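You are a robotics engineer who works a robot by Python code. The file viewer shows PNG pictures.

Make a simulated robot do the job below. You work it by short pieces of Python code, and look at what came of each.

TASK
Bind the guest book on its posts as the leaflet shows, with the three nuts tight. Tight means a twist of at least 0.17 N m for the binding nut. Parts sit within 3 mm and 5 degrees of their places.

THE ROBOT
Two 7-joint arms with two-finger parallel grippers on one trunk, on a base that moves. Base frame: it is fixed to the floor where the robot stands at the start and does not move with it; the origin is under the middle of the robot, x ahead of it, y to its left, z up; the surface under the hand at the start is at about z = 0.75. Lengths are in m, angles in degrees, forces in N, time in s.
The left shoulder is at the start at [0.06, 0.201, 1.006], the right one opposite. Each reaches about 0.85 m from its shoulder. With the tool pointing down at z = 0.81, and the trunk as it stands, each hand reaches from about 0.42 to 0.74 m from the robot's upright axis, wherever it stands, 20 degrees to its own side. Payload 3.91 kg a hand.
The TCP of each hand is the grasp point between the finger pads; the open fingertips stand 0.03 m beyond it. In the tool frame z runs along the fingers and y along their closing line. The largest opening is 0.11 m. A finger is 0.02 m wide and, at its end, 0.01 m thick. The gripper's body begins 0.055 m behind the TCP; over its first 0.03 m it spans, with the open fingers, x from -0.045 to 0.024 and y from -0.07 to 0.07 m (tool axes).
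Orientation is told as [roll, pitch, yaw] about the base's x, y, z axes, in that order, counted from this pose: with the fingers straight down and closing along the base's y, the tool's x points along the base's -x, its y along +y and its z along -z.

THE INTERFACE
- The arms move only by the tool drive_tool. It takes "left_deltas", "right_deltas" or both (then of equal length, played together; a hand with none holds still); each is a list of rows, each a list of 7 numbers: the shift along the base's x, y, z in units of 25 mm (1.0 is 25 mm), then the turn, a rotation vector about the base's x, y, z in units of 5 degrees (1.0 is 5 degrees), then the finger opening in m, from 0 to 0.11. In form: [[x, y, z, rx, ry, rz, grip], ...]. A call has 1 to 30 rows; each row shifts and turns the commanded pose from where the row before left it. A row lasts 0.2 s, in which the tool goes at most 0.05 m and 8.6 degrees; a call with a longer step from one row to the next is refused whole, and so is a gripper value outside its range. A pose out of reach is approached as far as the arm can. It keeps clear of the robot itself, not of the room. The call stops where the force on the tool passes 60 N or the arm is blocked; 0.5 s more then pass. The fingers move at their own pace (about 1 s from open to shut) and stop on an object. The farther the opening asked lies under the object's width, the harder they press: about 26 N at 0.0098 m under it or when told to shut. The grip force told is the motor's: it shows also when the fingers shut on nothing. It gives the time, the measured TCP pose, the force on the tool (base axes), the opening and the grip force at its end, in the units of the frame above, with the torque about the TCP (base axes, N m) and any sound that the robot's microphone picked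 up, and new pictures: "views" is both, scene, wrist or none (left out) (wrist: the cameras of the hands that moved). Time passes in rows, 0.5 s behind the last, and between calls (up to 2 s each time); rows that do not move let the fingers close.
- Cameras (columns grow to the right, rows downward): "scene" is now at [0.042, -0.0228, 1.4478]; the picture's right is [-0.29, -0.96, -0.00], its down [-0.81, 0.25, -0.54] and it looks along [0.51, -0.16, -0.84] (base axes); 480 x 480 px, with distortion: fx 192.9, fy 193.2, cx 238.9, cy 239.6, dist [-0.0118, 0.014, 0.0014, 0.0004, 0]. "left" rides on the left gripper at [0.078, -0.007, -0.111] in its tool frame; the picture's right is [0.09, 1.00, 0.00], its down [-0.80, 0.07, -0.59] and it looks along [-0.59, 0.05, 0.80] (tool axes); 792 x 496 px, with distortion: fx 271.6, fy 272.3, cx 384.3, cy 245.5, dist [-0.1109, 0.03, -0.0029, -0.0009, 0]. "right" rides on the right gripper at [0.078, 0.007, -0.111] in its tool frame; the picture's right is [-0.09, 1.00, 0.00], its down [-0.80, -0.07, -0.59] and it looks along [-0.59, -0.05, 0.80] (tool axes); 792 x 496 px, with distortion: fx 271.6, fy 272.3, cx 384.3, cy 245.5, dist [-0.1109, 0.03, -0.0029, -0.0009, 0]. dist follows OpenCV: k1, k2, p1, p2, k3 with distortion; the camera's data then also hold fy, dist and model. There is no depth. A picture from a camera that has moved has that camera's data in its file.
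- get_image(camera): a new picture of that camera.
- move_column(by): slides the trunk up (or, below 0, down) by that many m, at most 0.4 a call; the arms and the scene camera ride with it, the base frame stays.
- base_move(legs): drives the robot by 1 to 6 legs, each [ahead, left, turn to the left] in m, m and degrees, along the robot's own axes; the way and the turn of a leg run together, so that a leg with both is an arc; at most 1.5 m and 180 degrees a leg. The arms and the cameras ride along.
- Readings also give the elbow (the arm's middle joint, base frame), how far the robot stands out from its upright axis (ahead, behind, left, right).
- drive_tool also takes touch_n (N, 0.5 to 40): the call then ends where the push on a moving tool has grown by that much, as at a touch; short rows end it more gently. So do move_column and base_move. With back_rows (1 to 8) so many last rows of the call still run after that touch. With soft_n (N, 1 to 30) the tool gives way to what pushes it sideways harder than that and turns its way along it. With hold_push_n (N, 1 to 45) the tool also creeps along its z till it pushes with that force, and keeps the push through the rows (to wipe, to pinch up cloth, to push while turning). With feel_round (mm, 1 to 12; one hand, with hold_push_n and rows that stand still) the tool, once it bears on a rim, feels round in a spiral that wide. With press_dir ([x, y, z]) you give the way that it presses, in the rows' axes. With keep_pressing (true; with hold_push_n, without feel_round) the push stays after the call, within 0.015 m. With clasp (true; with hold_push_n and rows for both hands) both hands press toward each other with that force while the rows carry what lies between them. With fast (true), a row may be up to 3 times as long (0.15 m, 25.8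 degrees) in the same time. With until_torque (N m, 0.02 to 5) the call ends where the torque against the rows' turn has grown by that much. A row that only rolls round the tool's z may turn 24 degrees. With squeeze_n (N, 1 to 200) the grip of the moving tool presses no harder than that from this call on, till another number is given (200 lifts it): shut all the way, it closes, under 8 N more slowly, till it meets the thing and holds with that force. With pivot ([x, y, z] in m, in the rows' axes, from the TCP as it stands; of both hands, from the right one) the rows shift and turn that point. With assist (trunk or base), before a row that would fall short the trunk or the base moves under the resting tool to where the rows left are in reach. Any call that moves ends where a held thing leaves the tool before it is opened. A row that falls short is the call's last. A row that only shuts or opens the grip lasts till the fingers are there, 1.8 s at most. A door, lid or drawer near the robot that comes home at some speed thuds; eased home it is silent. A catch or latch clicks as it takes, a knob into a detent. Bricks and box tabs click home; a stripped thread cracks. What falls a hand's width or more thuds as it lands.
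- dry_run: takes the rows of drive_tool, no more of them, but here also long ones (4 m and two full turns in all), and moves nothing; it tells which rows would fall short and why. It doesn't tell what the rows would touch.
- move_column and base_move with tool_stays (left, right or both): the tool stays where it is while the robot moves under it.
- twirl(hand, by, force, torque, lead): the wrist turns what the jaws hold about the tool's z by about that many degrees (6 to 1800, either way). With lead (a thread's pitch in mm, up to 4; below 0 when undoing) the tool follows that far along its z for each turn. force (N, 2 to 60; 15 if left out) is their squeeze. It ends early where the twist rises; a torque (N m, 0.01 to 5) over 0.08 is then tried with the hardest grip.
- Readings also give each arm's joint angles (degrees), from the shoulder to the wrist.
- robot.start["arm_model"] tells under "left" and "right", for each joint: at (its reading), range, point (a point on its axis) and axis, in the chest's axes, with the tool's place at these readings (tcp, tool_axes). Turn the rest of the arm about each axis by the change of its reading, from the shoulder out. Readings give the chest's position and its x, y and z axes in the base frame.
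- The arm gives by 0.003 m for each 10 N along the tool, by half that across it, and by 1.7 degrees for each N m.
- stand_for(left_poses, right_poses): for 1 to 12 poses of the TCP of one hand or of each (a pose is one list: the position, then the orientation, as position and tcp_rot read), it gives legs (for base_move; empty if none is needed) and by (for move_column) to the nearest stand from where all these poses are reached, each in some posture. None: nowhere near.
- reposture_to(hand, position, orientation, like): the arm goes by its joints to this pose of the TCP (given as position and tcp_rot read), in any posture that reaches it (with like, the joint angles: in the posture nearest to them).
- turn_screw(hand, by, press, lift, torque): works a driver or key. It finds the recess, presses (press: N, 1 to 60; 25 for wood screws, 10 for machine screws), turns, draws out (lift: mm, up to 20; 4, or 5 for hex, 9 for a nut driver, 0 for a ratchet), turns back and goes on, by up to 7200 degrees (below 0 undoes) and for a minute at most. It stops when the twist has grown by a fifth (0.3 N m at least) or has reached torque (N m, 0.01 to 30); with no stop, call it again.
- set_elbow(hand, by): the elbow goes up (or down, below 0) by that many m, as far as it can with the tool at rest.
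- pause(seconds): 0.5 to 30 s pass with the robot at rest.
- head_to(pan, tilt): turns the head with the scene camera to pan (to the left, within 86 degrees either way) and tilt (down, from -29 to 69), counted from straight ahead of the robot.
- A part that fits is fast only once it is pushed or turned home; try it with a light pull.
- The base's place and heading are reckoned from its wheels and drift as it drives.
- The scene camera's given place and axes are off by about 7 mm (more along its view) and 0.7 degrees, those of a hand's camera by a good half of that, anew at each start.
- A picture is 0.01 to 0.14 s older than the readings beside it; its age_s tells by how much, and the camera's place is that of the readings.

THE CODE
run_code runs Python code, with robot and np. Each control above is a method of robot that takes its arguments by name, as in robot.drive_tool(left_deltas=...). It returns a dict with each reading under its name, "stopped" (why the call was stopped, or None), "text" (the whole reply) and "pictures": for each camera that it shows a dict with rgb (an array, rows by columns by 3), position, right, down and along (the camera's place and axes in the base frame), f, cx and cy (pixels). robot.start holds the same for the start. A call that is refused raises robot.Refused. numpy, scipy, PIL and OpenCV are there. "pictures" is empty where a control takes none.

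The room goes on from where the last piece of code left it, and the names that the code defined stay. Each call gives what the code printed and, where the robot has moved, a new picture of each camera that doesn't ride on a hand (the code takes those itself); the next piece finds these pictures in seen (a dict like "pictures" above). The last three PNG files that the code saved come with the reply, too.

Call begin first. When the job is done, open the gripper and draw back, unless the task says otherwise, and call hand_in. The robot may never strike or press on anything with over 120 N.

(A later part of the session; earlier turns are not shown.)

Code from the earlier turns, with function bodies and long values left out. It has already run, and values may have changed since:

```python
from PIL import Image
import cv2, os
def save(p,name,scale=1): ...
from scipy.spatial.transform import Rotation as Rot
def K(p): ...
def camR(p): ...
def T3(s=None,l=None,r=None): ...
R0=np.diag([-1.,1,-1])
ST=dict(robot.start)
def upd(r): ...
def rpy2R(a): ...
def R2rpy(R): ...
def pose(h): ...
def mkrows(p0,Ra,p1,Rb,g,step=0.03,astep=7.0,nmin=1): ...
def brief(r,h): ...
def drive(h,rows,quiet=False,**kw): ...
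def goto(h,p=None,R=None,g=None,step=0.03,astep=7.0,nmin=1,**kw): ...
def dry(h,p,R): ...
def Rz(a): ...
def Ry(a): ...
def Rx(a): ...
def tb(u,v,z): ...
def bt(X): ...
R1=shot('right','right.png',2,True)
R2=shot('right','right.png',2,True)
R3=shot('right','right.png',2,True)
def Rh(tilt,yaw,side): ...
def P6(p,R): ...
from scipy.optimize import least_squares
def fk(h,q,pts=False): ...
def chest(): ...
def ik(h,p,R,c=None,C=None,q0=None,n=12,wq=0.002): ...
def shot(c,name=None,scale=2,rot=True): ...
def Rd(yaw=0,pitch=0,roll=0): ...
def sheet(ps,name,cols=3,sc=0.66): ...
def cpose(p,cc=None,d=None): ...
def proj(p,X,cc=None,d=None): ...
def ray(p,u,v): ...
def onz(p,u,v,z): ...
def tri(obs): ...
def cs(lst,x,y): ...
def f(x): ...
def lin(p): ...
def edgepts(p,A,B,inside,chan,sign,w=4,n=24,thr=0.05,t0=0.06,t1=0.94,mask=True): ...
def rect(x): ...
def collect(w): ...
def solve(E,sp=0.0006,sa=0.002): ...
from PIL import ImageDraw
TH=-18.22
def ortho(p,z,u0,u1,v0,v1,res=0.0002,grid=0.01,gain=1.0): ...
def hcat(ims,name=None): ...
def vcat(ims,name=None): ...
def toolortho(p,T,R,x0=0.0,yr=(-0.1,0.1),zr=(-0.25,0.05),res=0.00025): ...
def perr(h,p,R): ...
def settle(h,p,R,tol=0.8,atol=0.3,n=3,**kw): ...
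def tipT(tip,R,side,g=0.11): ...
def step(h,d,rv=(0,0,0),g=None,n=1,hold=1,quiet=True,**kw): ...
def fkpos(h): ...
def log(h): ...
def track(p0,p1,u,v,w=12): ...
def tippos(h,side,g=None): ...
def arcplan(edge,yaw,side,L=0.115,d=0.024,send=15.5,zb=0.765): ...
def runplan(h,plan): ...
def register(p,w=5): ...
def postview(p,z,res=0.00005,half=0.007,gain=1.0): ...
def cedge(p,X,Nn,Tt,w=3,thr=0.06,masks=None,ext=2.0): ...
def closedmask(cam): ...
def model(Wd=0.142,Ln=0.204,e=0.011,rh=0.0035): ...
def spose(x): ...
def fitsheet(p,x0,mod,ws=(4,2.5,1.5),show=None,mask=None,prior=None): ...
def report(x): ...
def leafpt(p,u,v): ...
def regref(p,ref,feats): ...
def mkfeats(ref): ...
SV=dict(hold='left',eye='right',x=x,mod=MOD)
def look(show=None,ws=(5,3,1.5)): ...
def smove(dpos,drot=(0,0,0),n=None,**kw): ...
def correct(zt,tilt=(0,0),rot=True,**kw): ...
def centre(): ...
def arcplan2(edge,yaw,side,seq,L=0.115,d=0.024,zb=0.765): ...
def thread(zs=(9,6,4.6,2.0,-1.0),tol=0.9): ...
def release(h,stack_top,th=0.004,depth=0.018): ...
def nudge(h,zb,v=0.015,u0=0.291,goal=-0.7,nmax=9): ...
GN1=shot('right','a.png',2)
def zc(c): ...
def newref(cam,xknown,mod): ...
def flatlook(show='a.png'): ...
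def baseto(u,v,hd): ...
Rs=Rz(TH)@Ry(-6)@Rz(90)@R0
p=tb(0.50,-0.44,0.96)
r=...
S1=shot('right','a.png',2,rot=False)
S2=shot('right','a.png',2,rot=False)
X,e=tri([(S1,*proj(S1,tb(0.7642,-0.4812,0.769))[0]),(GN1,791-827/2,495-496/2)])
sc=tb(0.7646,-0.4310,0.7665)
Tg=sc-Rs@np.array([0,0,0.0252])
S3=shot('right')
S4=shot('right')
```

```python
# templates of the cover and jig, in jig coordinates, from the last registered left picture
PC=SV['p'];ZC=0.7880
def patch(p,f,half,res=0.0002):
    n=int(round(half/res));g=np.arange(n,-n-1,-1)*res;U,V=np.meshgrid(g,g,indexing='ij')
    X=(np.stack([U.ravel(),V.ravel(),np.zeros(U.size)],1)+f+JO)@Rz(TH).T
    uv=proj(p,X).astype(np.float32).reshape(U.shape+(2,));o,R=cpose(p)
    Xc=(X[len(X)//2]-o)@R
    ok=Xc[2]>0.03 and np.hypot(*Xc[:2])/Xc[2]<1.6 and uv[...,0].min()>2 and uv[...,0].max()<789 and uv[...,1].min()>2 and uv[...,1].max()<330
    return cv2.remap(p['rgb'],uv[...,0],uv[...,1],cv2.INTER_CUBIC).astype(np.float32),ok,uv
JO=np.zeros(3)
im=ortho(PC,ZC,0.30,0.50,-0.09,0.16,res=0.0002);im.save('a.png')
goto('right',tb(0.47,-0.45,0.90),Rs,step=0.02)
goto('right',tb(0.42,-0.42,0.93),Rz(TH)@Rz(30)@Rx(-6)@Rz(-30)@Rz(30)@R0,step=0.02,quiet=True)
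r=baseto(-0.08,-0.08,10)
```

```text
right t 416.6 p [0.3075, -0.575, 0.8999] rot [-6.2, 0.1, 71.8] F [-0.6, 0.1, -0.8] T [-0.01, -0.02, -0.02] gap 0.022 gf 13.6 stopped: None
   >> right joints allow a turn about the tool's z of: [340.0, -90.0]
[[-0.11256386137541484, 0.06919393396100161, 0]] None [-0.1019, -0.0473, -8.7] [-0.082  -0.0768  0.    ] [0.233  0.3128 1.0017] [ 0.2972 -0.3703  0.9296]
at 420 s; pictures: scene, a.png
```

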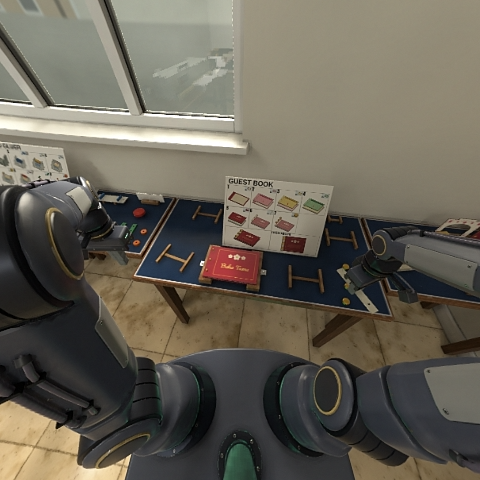

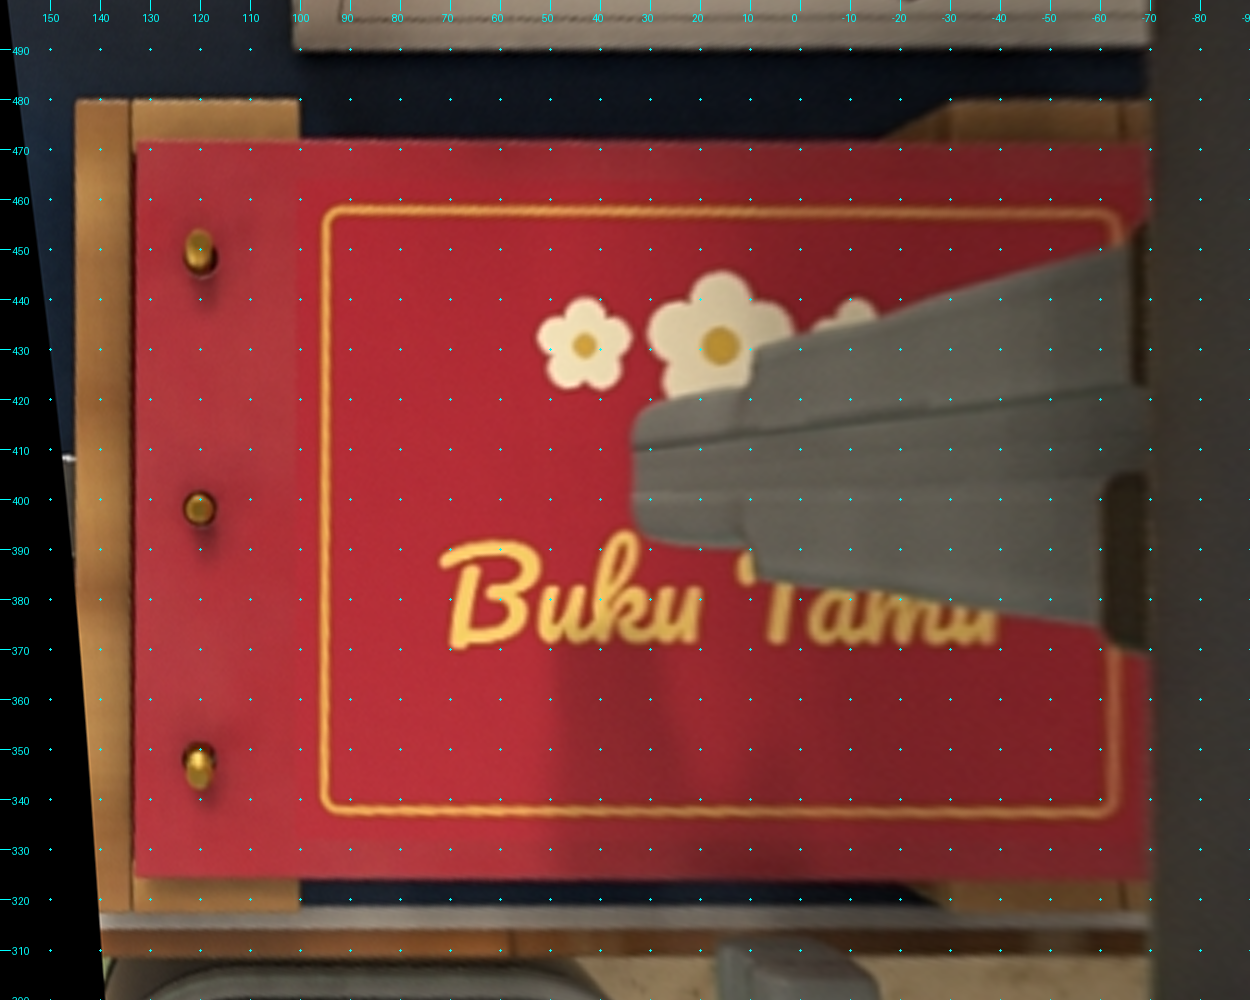

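```python
ZC=0.7884
FEAT=[(0.456,0.093,ZC),(0.339,0.093,ZC),(0.339,-0.060,ZC),(0.386,0.066,ZC),(0.375,0.063,ZC),(0.383,0.058,ZC),(0.377,0.046,ZC),(0.377,0.033,ZC),(0.376,0.024,ZC),(0.431,0.043,ZC),(0.438,0.022,ZC),(0.4855,0.1445,0.778),(0.4855,0.0995,0.778)]
TPL=[]
for f_ in FEAT:
    t,ok,_=patch(PC,np.array(f_),0.005);print(ok,end=' ');TPL.append(t)
hcat([Image.fromarray(np.clip(t,0,255).astype(np.uint8)).resize((102,102)) for t in TPL],'c.png')
def matchfeats(p,S_=0.003,thr=0.85):
    X=[];U=[];I=[];O=[]
    for i,(f_,t) in enumerate(zip(FEAT,TPL)):
        s,ok,uv=patch(p,np.array(f_),0.005+S_)
        if not ok:continue
        m=cv2.matchTemplate(s[...,1]+0.5*s[...,0],t[...,1]+0.5*t[...,0],cv2.TM_CCOEFF_NORMED);_,mx,_,l=cv2.minMaxLoc(m)
        if mx<thr or min(l)<1 or max(l)>m.shape[0]-2:continue
        sx=0.5*(m[l[1],l[0]-1]-m[l[1],l[0]+1])/(m[l[1],l[0]-1]-2*mx+m[l[1],l[0]+1]);sy=0.5*(m[l[1]-1,l[0]]-m[l[1]+1,l[0]])/(m[l[1]-1,l[0]]-2*mx+m[l[1]+1,l[0]])
        c=(m.shape[0]-1)/2;off=np.array([-(l[1]+sy-c),-(l[0]+sx-c),0])*0.0002
        X.append(tb(*(np.array(f_)+JO)));U.append(proj(p,tb(*(np.array(f_)+JO+off)))[0]);I.append(i);O.append(off)
    return np.array(X),np.array(U),I,np.array(O)
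def regjig(p,verbose=True):
    p['d']=np.zeros(6)
    for S_ in(0.004,0.0012):
        X,U,I,O=matchfeats(p,S_)
        f=lambda d:np.r_[(proj(p,X,d=d)-U).ravel()/0.2,d[:3]/0.0008,d[3:]/0.0015]
        o=least_squares(f,p['d'],loss='cauchy',x_scale=0.001);p['d']=o.x
    if verbose:print('  regjig',I,'res %.2f'%(np.median(abs(o.fun[:-6]))*0.2),(o.x*1000).round(1))
    return len(I)
Rst=Rz(TH)@Rx(-6)@R0
goto('right',tb(0.36,-0.10,0.90),Rst,step=0.02,quiet=True)
goto('right',tb(0.40,0.16,0.87),Rst,step=0.02)
upd(robot.pause(seconds=0.5))
V1=shot('right','a.png',2,rot=False);print(ST['right_joint angles'])
X,U,I,O=matchfeats(V1,0.015);print(I,(O*1000).round(1))
ortho(V1,ZC,0.30,0.50,-0.09,0.18,res=0.0002).save('b.png')
```

```text
True True True True True True True True True True True True True right t 426.8 p [0.4292, 0.0264, 0.8714] rot [-5.8, -0.1, -18.6] F [0.2, 0.6, -1.2] T [0.05, 0.01, 0.04] gap 0.022 gf 13.6 stopped: None
   >> right joints allow a turn about the tool's z of: [120.0, -240.0]
[-34.8, 73.7, 12.5, 47.9, -31.4, 79.5, 61.8]
[1, 2, 3, 4, 5, 6, 7, 8, 9, 10] [[1.2 1.4 0. ]
 [1.4 0.9 0. ]
 [1.4 1.3 0. ]
 [1.4 1.3 0. ]
 [1.4 1.3 0. ]
 [1.2 1.3 0. ]
 [1.4 1.2 0. ]
 [1.4 1.2 0. ]
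 [1.4 1.3 0. ]
 [1.6 1.2 0. ]]
at 427 s; pictures: scene, c.png, a.png, b.png
```

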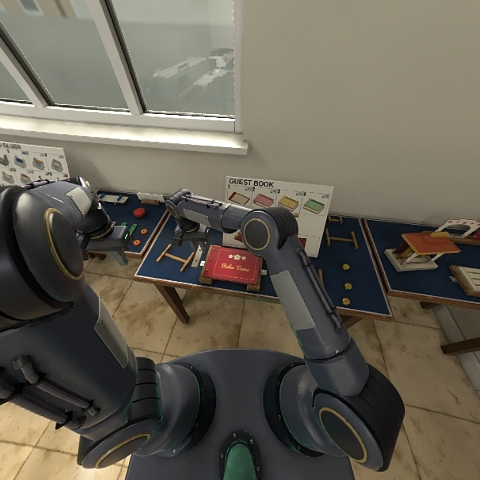

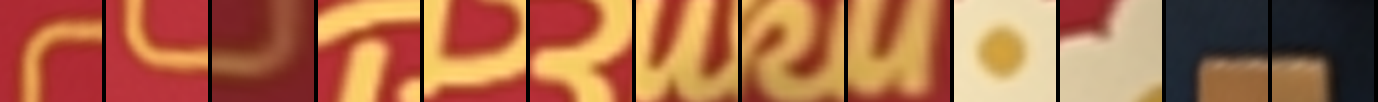

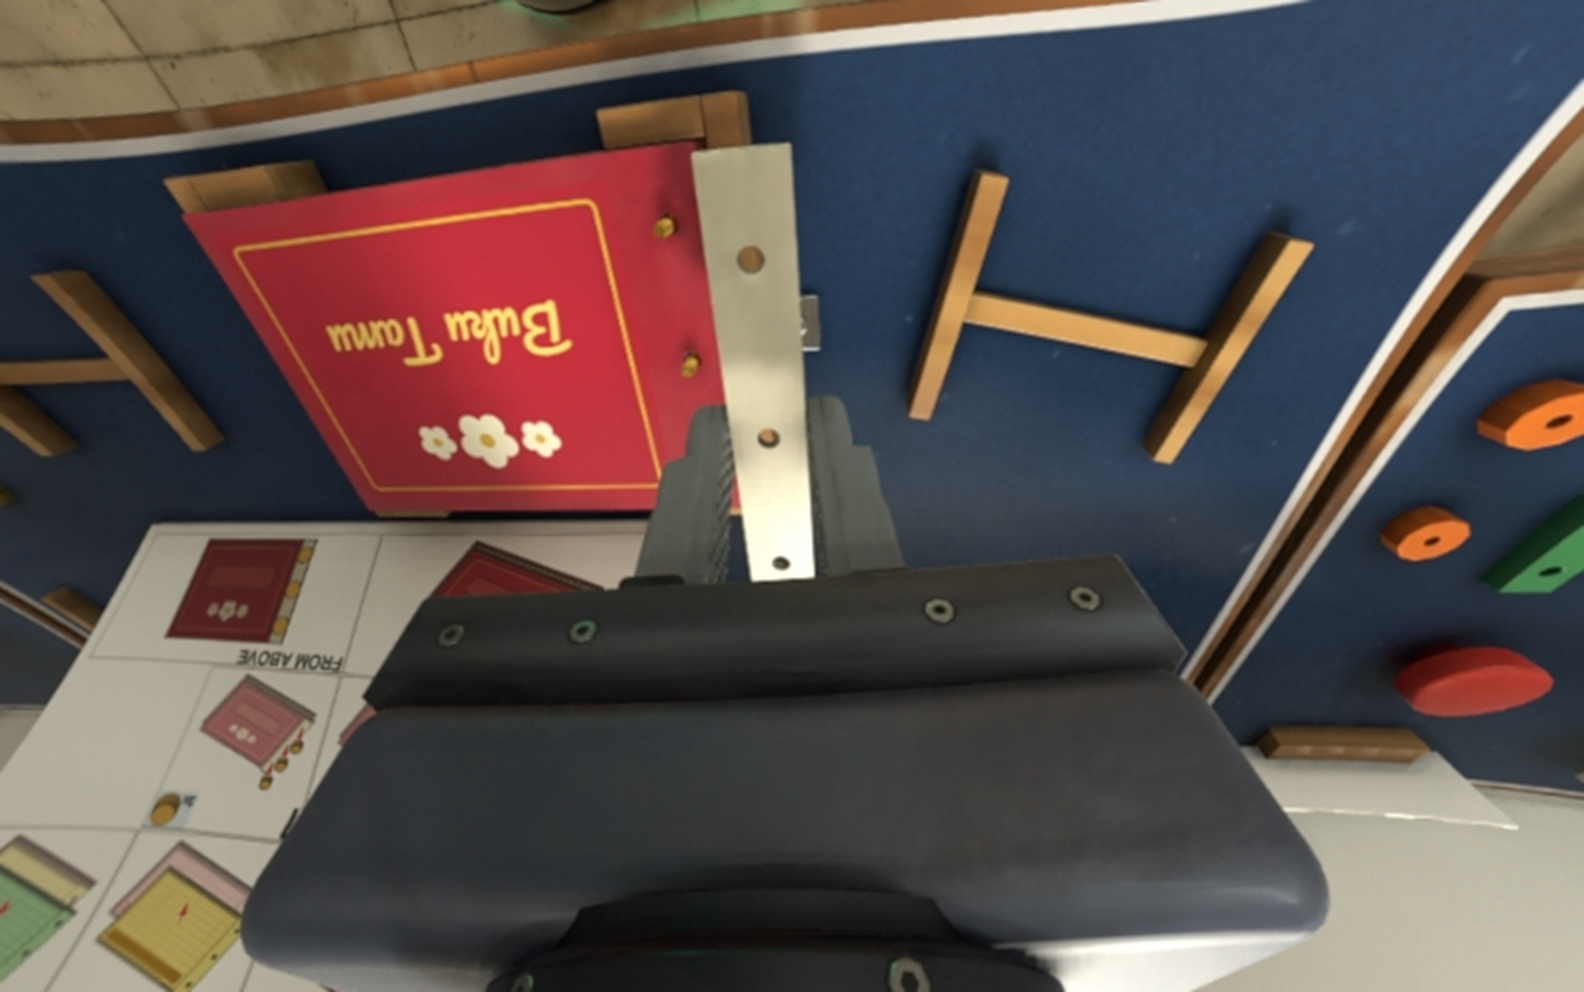

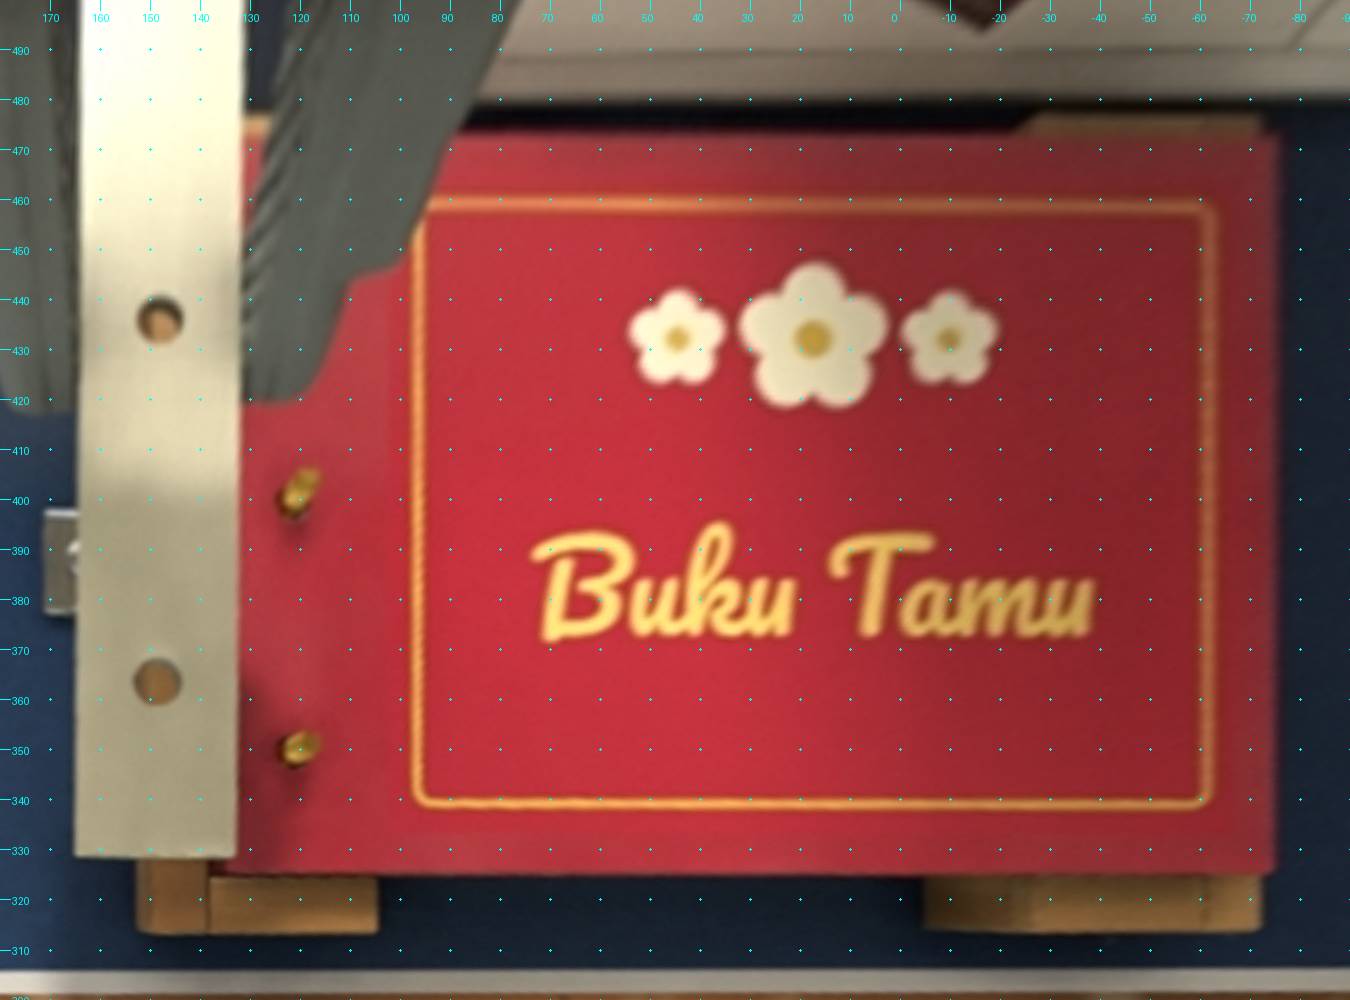

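```python
JO=np.array([0.0014,0.0012,0]);POSTS=[tb(u+0.0001+JO[0],0.1204+JO[1],0.800) for u in(0.3486,0.3986,0.4486)]
regjig(V1)
for f_ in[(0.456,-0.060,ZC),(0.431,-0.011,ZC),(0.386,0.003,ZC),(0.376,-0.02,ZC),(0.376,-0.035,ZC),(0.312,0.0985,0.778),(0.312,0.1455,0.778),(0.3255,0.098,0.783)][:7]:
    t,ok,_=patch(V1,np.array(f_),0.005)
    if ok:FEAT.append(f_);TPL.append(t)
hcat([Image.fromarray(np.clip(t,0,255).astype(np.uint8)).resize((76,76)) for t in TPL],'c.png')
def stripmodel(w=0.0228,rh=0.0033):
    X=[];N=[];T=[];G=[]
    for k,a in enumerate((-0.05,0,0.05)):
        for th in np.linspace(0,2*np.pi,20,endpoint=False):
            n=np.array([np.cos(th),np.sin(th),0]);X.append(np.array([a,0,0])+rh*n);N.append(-n);T.append([-n[1],n[0],0]);G.append(k)
    for y in np.linspace(-0.009,0.009,8):X.append([-0.074,y,0]);N.append([-1,0,0]);T.append([0,1,0]);G.append(3)
    for x in np.linspace(-0.07,0.045,24):
        X.append([x,w/2,0]);N.append([0,1,0]);T.append([1,0,0]);G.append(4)
        X.append([x,-w/2,0]);N.append([0,-1,0]);T.append([1,0,0]);G.append(5)
    return np.array(X,float),np.array(N,float),np.array(T,float),np.array(G)
MODS=stripmodel();NOM=np.zeros((496,792),np.uint8);NOM[288:]=1
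T,R=V1['tcp'];x0=np.r_[bt(T+R@np.array([0,0,0.0237])),0,0,0]
x,n,res=fitsheet(V1,x0,MODS,ws=(5,3,1.5),show='a.png',mask=NOM,prior=np.array([.01,.01,.005,.03,.05,.1]));print(n,res);report(x)
o,Rr_=spose(x);oc,Rc=cpose(V1);SINC=(Rc.T@(o-oc),Rc.T@Rr_);print('in tool',R.T@(o-T))
SV.update(hold='right',eye='right',x=x,mod=MODS)
def lookstrip(show='a.png'):
    p=shot('right');regjig(p);oc,Rc=cpose(p);o=oc+Rc@SINC[0];Rr_=Rc@SINC[1]
    x0=np.r_[bt(o),Rot.from_matrix(Rz(-TH)@Rr_).as_rotvec()]
    x,n,res=fitsheet(p,x0,MODS,ws=(2,1.5),show=show,mask=NOM,prior=np.array([.002,.002,.002,.01,.02,.02]));print('  n',n,round(res,2),'slip',((x-np.r_[x0,0,0,0])[:3]*1000).round(2),'F',ST['right_ft_force'])
    SV['x']=x;SV['p']=p;return report(x)
correct(12,tilt=(np.degrees(x[3]),0),touch_n=3);H=lookstrip()
```

```text
regjig [1, 2, 3, 4, 5, 6, 7, 8, 9, 10] res 0.04 [-0.3 -0.   0.4  0.  -0.1  0.7]
[20, 20, 20, 8, 22, 24] 0.10569607662366642
  holes-posts mm [[-0.07, 36.0, 48.75], [-0.08, 35.57, 48.71], [-0.08, 35.14, 48.68]] rot deg [ 0.53  0.04 -0.49] bias [-0.03  0.11 -0.38]
in tool [-0.0006  0.0001  0.0226]
move [  0.08 -35.57 -36.71] [0.   0.   0.49]
  regjig [1, 2, 3, 4, 5, 6, 7, 8, 9, 10, 13, 14, 15, 16, 17, 18] res 0.04 [ 0.3  0.2  0.8 -0.1 -0.3  1.1]
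  n [20, 20, 20, 8, 23, 24] 0.07 slip [-0.04  0.01  0.04] F [-0.5, 0.3, -1.4]
  holes-posts mm [[-1.23, -1.51, 12.46], [-1.23, -1.54, 12.54], [-1.23, -1.57, 12.63]] rot deg [ 0.55 -0.09 -0.03] bias [ 0.03  0.15 -0.38]
at 431 s; pictures: scene, c.png, a.png
```

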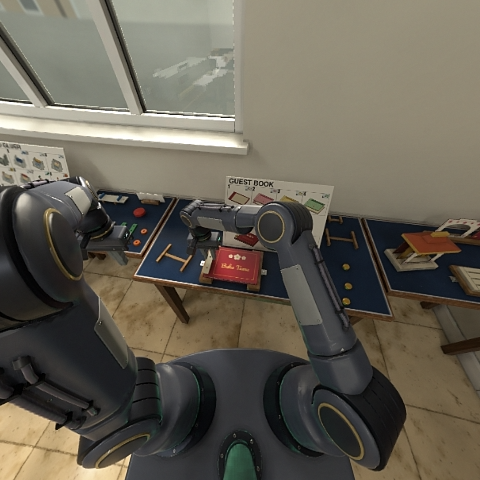

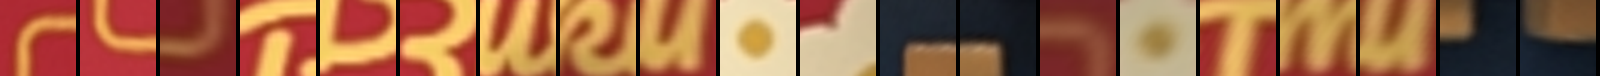

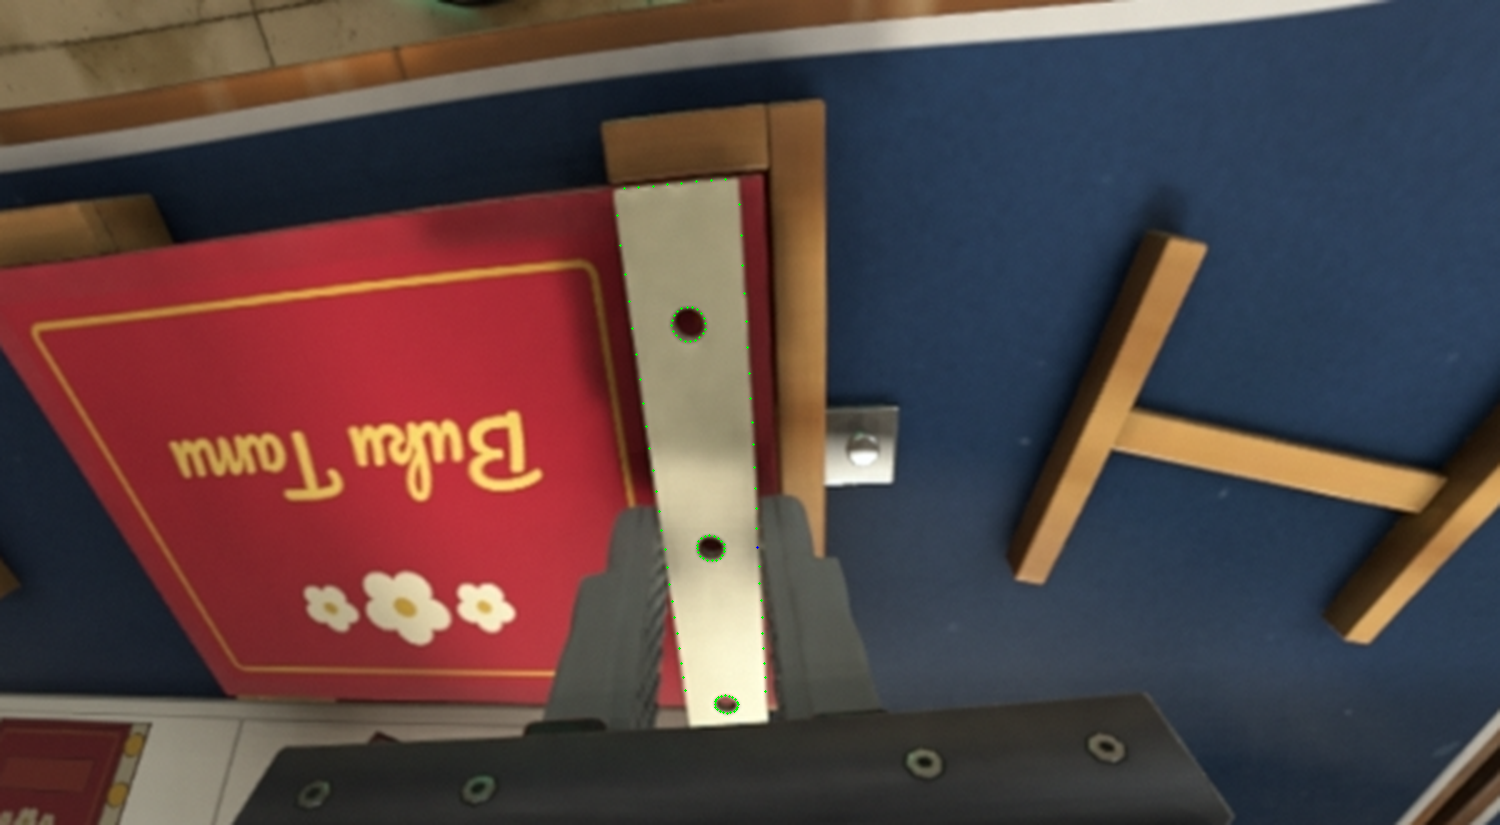

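```python
for z in(6,4.3):
    correct(z,rot=False);H=lookstrip()*1000
for i in range(3):
    if np.abs(H[:,:2]).max()<0.7:break
    correct(4.5,rot=False);H=lookstrip()*1000
if np.abs(H[:,:2]).max()<0.8:
    correct(1.0,rot=False,touch_n=3);H=lookstrip()*1000
postview(SV['p'],SV['x'][2],gain=1.0).save('b.png')
```

```text
move [ 1.23  1.54 -6.54] [0. 0. 0.]
  regjig [1, 2, 3, 4, 5, 6, 7, 8, 9, 10, 13, 14, 15, 16, 17, 18] res 0.04 [-1.4  0.1  0.6 -0.7 -0.8  2.3]
  n [20, 20, 20, 8, 24, 24] 0.07 slip [ 0.03 -0.01 -0.09] F [0.3, 0.7, -1.4]
  holes-posts mm [[0.67, 1.21, 7.35], [0.67, 1.22, 7.42], [0.67, 1.24, 7.5]] rot deg [ 0.55 -0.09  0.02] bias [ 0.03  0.13 -0.37]
move [-0.67 -1.22 -3.12] [0. 0. 0.]
  regjig [1, 2, 3, 4, 5, 6, 7, 8, 9, 10, 13, 14, 15, 16, 17, 18] res 0.06 [-0.1  1.3  0.9  0.1 -0.4  1.3]
  n [20, 17, 19, 8, 24, 24] 0.08 slip [-0.08  0.03  0.22] F [-1.0, 0.7, -0.6]
  holes-posts mm [[0.26, -0.66, 3.36], [0.26, -0.69, 3.31], [0.26, -0.73, 3.26]] rot deg [ 0.57  0.06 -0.04] bias [ 0.05  0.09 -0.4 ]
move [-0.26  0.69  1.19] [0. 0. 0.]
  regjig [1, 2, 3, 4, 5, 6, 7, 8, 9, 10, 13, 14, 15, 16, 17, 18] res 0.05 [-0.6  1.   0.3 -0.3 -1.4  3.8]
  n [20, 20, 20, 8, 24, 24] 0.08 slip [-0.04  0.01  0.05] F [-0.6, -0.7, -0.6]
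  holes-posts mm [[-0.96, -2.0, 4.71], [-0.96, -2.02, 4.72], [-0.96, -2.05, 4.74]] rot deg [ 0.62 -0.02 -0.03] bias [ 0.02  0.08 -0.39]
move [ 0.96  2.02 -0.22] [0. 0. 0.]
  regjig [1, 2, 3, 4, 5, 6, 7, 8, 9, 10, 13, 14, 15, 16, 17, 18] res 0.03 [-1.8 -0.3 -0.1  0.5 -1.4  0.6]
  n [20, 20, 20, 8, 24, 24] 0.07 slip [-0.07  0.03  0.17] F [-0.3, -0.3, -0.6]
  holes-posts mm [[0.36, 0.16, 4.95], [0.36, 0.16, 4.88], [0.36, 0.15, 4.81]] rot deg [ 0.56  0.08 -0.  ] bias [ 0.03  0.07 -0.41]
move [-0.36 -0.16 -3.88] [0. 0. 0.]
  regjig [1, 2, 3, 4, 5, 6, 7, 8, 9, 10, 13, 14, 15, 16, 17, 18] res 0.06 [-0.7  0.3  0.2 -0.  -1.   1.7]
  n [19, 18, 17, 8, 24, 24] 0.13 slip [ 0.16 -0.13 -0.53] F [-0.4, -0.7, -1.9]
  holes-posts mm [[0.21, 0.45, -0.19], [0.21, 0.46, 0.12], [0.21, 0.47, 0.43]] rot deg [ 0.79 -0.36  0.02] bias [-0.11  0.28 -0.33]
at 437 s; pictures: scene, a.png, b.png
```

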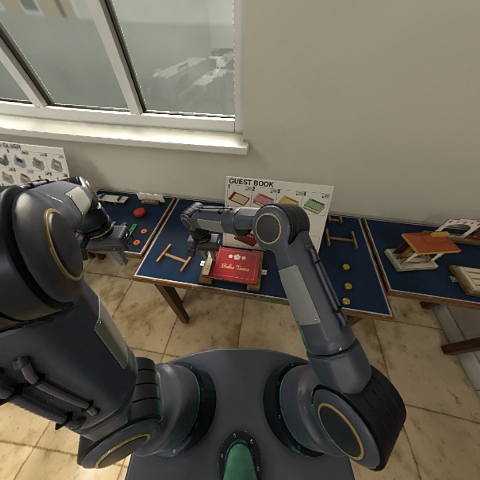

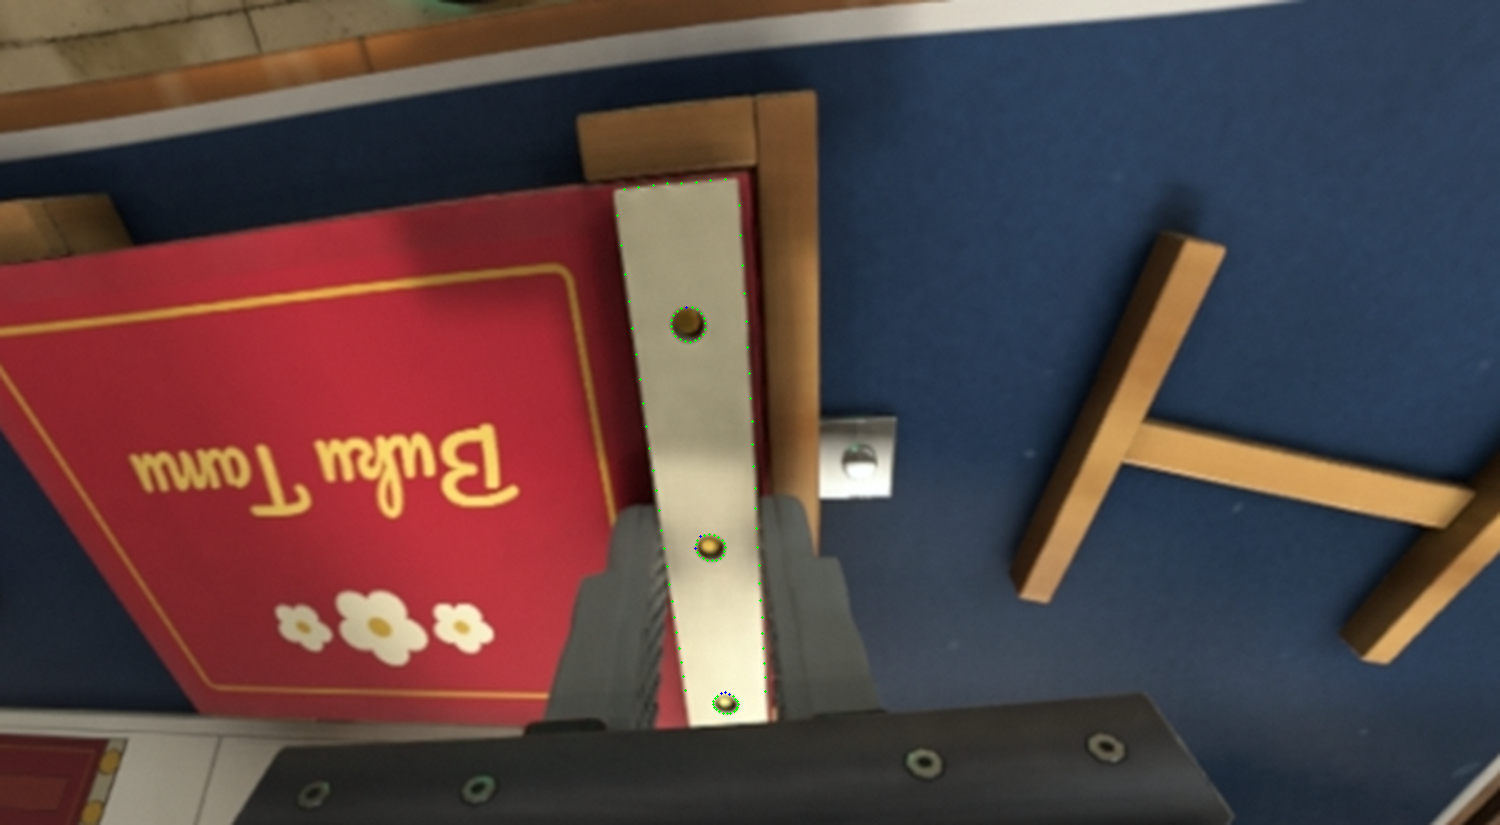

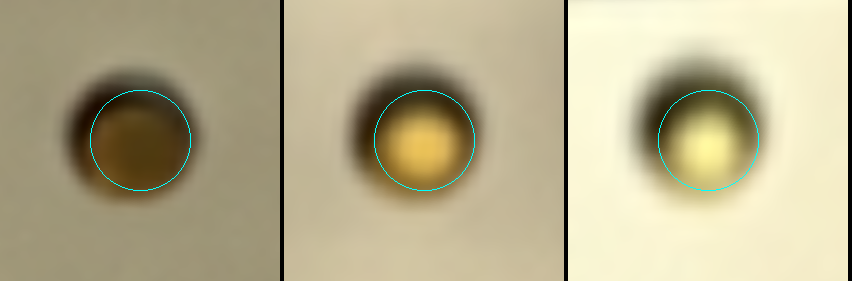

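```python
smove((0,-0.3,-3.0),touch_n=2.5,quiet=False)
step('right',(0,0,0),g=0.034,hold=4,squeeze_n=200,quiet=False)
step('right',(0,0,15),n=3)
goto('right',tb(0.40,0.121,0.87),Rd(0),g=0.06,step=0.01)
upd(robot.pause(seconds=0.5))
V2=shot('right','a.png',2,rot=False);regjig(V2)
x0=np.r_[bt(POSTS[1])[:2],0.7914,0,0,0];k=MODS[3]>=3
x,n,res=fitsheet(V2,x0,tuple(a[k] for a in MODS),ws=(3,1.5),mask=NOM,prior=np.array([.01,.01,.0003,1e-5,1e-5,.1]));print(n,res);report(x)
ortho(V2,0.7914,0.31,0.49,0.08,0.16,res=0.00015).save('b.png')
```

```text
right t 437.9 p [0.4195, -0.0083, 0.8193] rot [-5.8, -0.1, -18.1] F [0.8, -0.3, 0.2] T [0.03, -0.02, -0.03] gap 0.022 gf 13.7 stopped: stopped in row 4 (right hand): the force on the tool changed by as much as was asked; the commanded pose now lies on the row's line, as far along as the tool got
   >> right joints allow a turn about the tool's z of: [140.0, -240.0] | stopped in row 4 (right hand): the force on the tool changed by as much as was asked; the commanded pose now lies on the row's line, as far along as the tool got
right t 439.5 p [0.4194, -0.007, 0.8191] rot [-5.9, 0.0, -18.1] F [-0.3, -1.1, 0.0] T [-0.01, 0.0, -0.01] gap 0.0341 gf 0.0 stopped: None
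   >> right joints allow a turn about the tool's z of: [140.0, -240.0]
right t 441.7 p [0.4185, -0.0105, 0.8711] rot [0.0, -0.1, -18.0] F [0.4, 0.1, -0.1] T [0.01, -0.01, -0.03] gap 0.06 gf 0.1 stopped: None
   >> right joints allow a turn about the tool's z of: [150.0, -250.0]
  regjig [0, 1, 2, 3, 4, 5, 6, 7, 8, 9, 10, 11, 13, 14, 15, 16, 17, 18] res 0.04 [-0.6  0.3  0.7 -0.3 -0.7  0.7]
[0, 0, 0, 8, 24, 24] 0.05589215926819656
  holes-posts mm [[0.39, -0.49, -8.61], [0.39, -0.41, -8.61], [0.39, -0.32, -8.61]] rot deg [ 0.   -0.    0.09] bias [ 0.   -0.   -0.32]
at 442 s; pictures: scene, a.png, b.png
```

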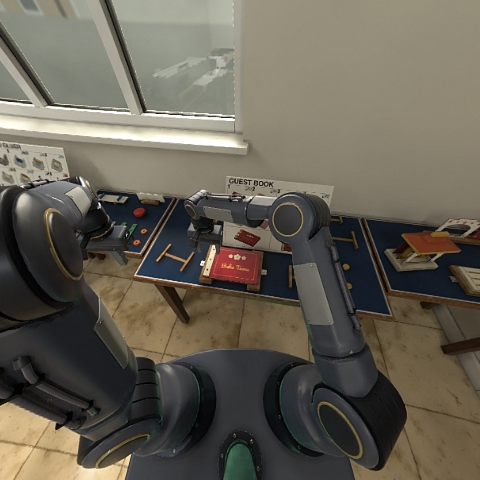

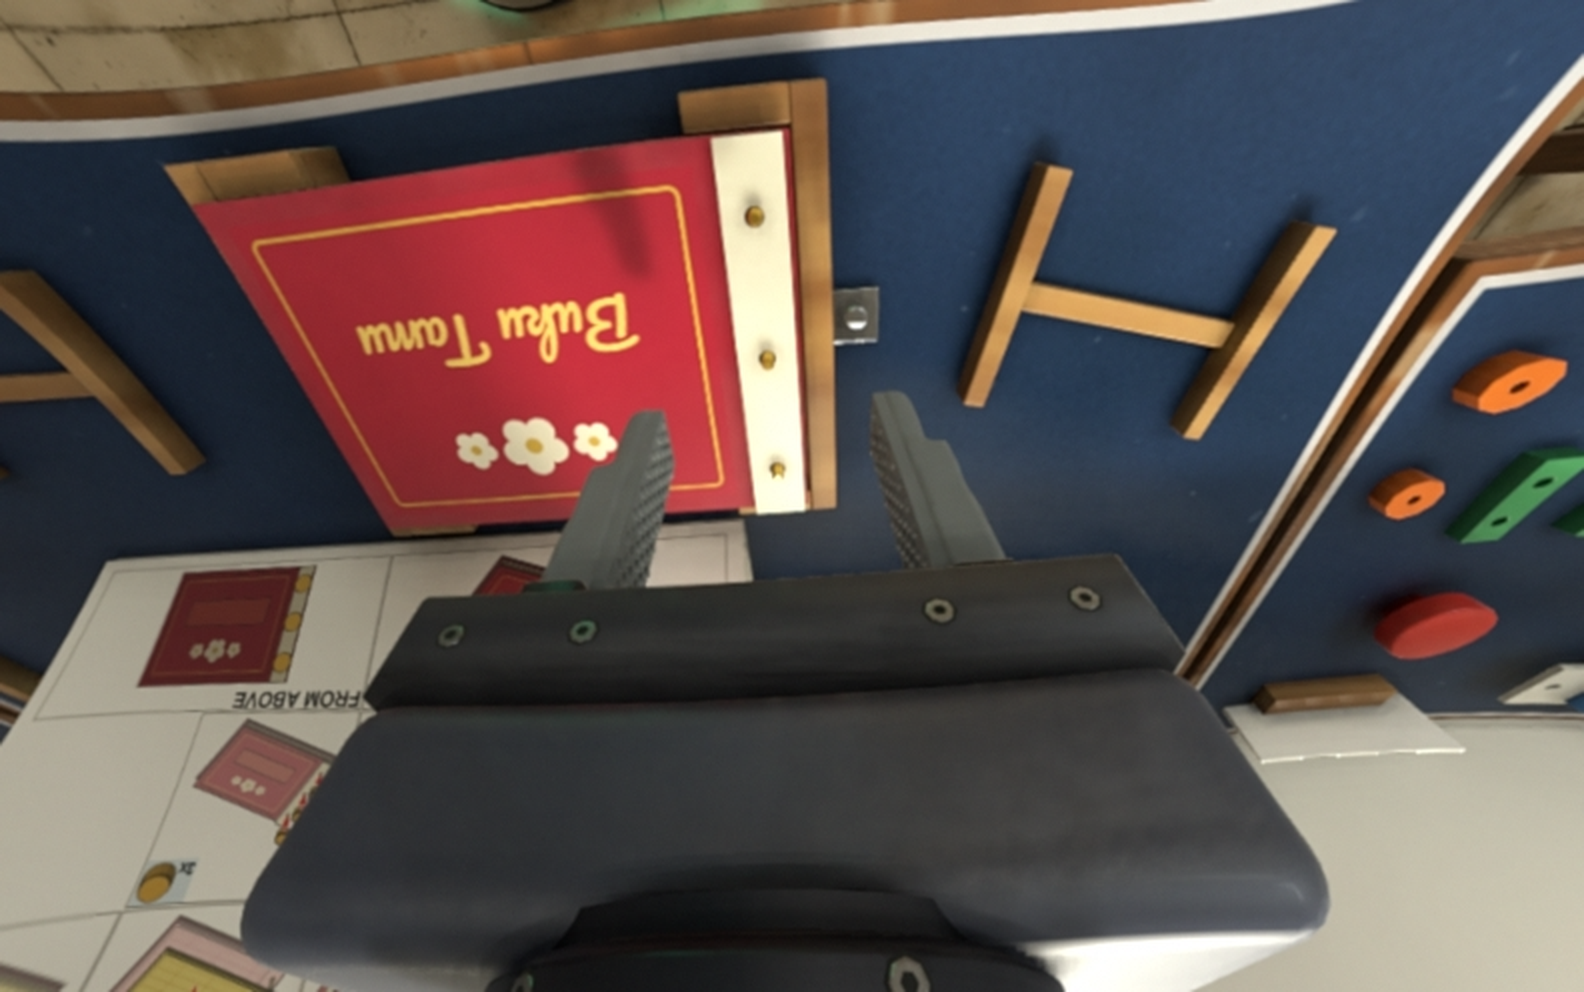

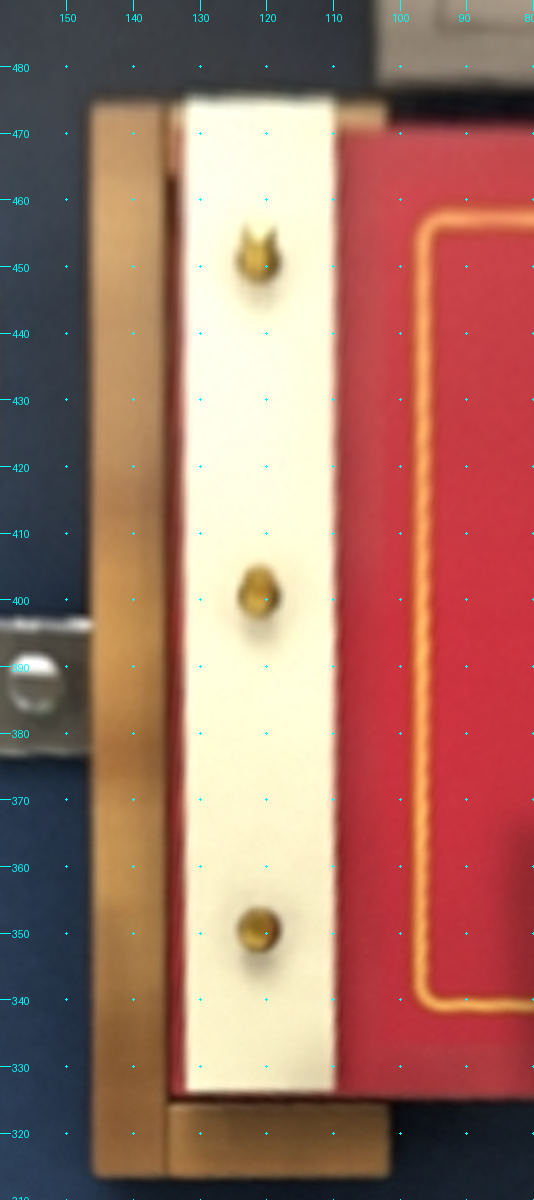

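```python
for p in(R1,R2,R3):p['cam']='right'
X,e=tri([(R3,791-268/2,495-388/2),(R2,791-1140/2,495-518/2)]);print('leaflet top right',bt(X),e)
goto('right',tb(0.38,-0.10,0.89),Rd(0),step=0.025,quiet=True)
goto('right',tb(0.40,-0.425,0.84),Rd(0),step=0.025)
upd(robot.pause(seconds=0.5))
N2=shot('right','a.png',2,rot=False);print(ST['right_joint angles'],bt(ST['right_elbow']))
Rob=Rd(-90,-66)
dry('left',tb(0.40,0.30,0.92),Rd(-90,-40))
goto('left',tb(0.40,0.28,0.93),Rd(-90,-40),g=0.11,astep=6)
dry('left',tb(0.40,0.21,0.85),Rob)
print(ST['left_joint angles'],bt(ST['left_elbow']))
```

```text
leaflet top right [ 0.663  -0.3156  1.0143] [1.2425 0.5807]
right t 448.6 p [0.2424, -0.5299, 0.8416] rot [0.0, -0.1, -18.3] F [-0.2, -0.1, 1.0] T [0.02, 0.01, 0.0] gap 0.06 gf 0.0 stopped: None
   >> right joints allow a turn about the tool's z of: [240.0, -190.0]
[33.5, 26.8, 6.0, 100.4, -28.4, 46.5, -0.1] [ 0.1671 -0.4278  1.2608]
every row is in reach
left t 453.2 p [0.4673, 0.142, 0.9295] rot [0.0, -40.1, -108.4] F [0.5, 0.1, -0.5] T [0.01, 0.01, -0.06] gap 0.11 gf 0.0 stopped: None
   >> left joints allow a turn about the tool's z of: [50.0, -320.0]
every row is in reach
[1.1, 45.3, -32.0, 67.6, 36.3, 89.2, -132.6] [0.1664 0.2527 1.2272]
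at 453 s; pictures: scene, a.png
```

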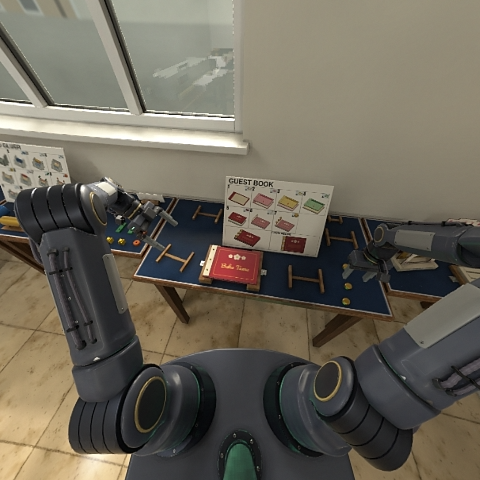

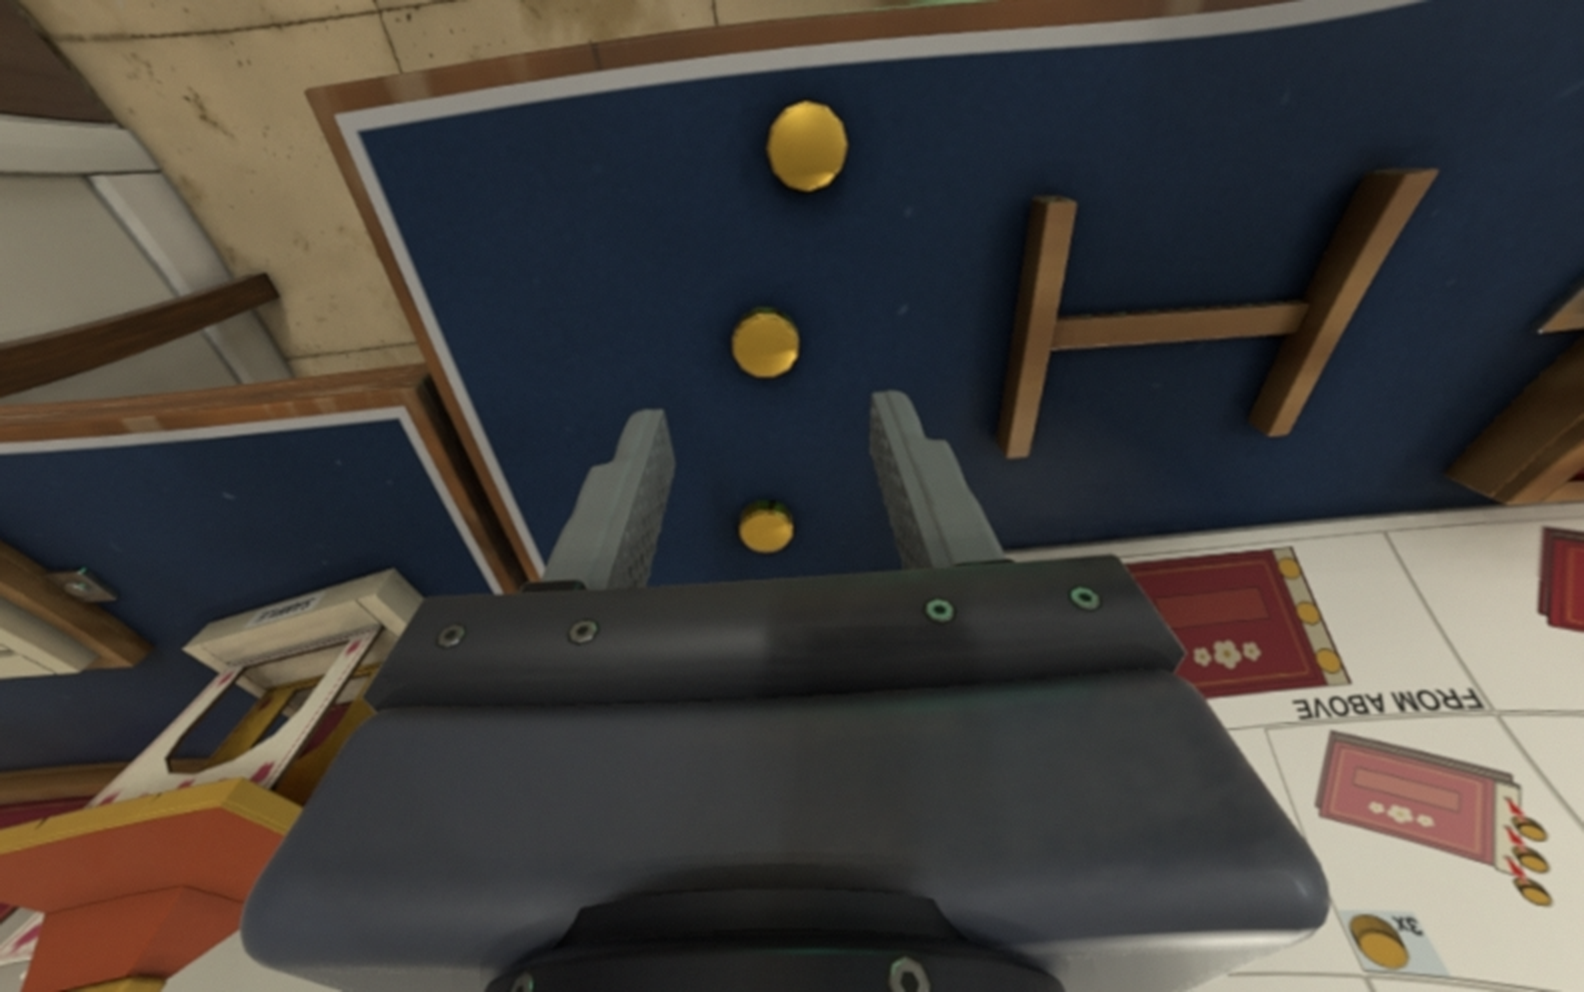

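```python
goto('left',tb(0.40,0.225,0.89),Rob,step=0.015,astep=4)
goto('left',tb(0.40,0.215,0.848),Rob,step=0.006,touch_n=4)
upd(robot.pause(seconds=0.5))
O1=shot('left','a.png',2);print(bt(cpose(O1)[0]),ST['left_joint angles'],bt(ST['left_elbow']))
def sideortho(p,v0,u0,u1,z0,z1,res=0.0001,gain=1.0):
    us=np.arange(u1,u0,-res);zs=np.arange(z1,z0,-res);Z,U=np.meshgrid(zs,us,indexing='ij')
    X=np.stack([U.ravel(),np.full(U.size,v0),Z.ravel()],1)@Rz(TH).T
    uv=proj(p,X).astype(np.float32).reshape(U.shape+(2,))
    im=Image.fromarray(np.clip(cv2.remap(p['rgb'],uv[...,0],uv[...,1],cv2.INTER_CUBIC)*gain,0,255).astype(np.uint8));d=ImageDraw.Draw(im)
    for z in np.arange(np.ceil(z0*200)/200,z1,0.005):
        y=(z1-z)/res;d.text((2,y-5),'%d'%round(z*1000),fill=(0,255,255))
        for u in np.arange(np.ceil(u0*200)/200,u1,0.005):
            x=(u1-u)/res;d.point([(x,y),(x+1,y),(x-1,y),(x,y+1),(x,y-1)],fill=(0,255,255))
    for u in np.arange(np.ceil(u0*100)/100,u1,0.01):d.text(((u1-u)/res-8,im.height-12),'%d'%round(u*1000),fill=(0,255,255))
    return im
sideortho(O1,0.1216,0.32,0.48,0.765,0.825).save('b.png')
hcat([ortho(N2,0.760,u-0.02,u+0.02,v-0.02,v+0.02,res=0.0001,gain=1.3) for u,v in[(0.324,-0.408),(0.388,-0.427),(0.479,-0.435)]],'c.png')
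```

```text
left t 455.0 p [0.451, 0.0889, 0.8913] rot [-0.4, -66.0, -107.9] F [0.2, -0.1, 0.1] T [-0.01, 0.02, -0.02] gap 0.11 gf 0.1 stopped: None
   >> left joints allow a turn about the tool's z of: [40.0, -320.0]
left t 457.2 p [0.4463, 0.0795, 0.8465] rot [0.5, -65.7, -108.8] F [-0.1, -0.3, 0.5] T [0.0, 0.0, -0.01] gap 0.11 gf 0.0 stopped: None
   >> left joints allow a turn about the tool's z of: [30.0, -320.0]
[0.3954 0.3443 0.8226] [11.7, 58.7, -20.6, 69.7, 50.6, 92.3, -142.1] [0.2035 0.2895 1.1502]
at 458 s; pictures: scene, a.png, b.png, c.png
```

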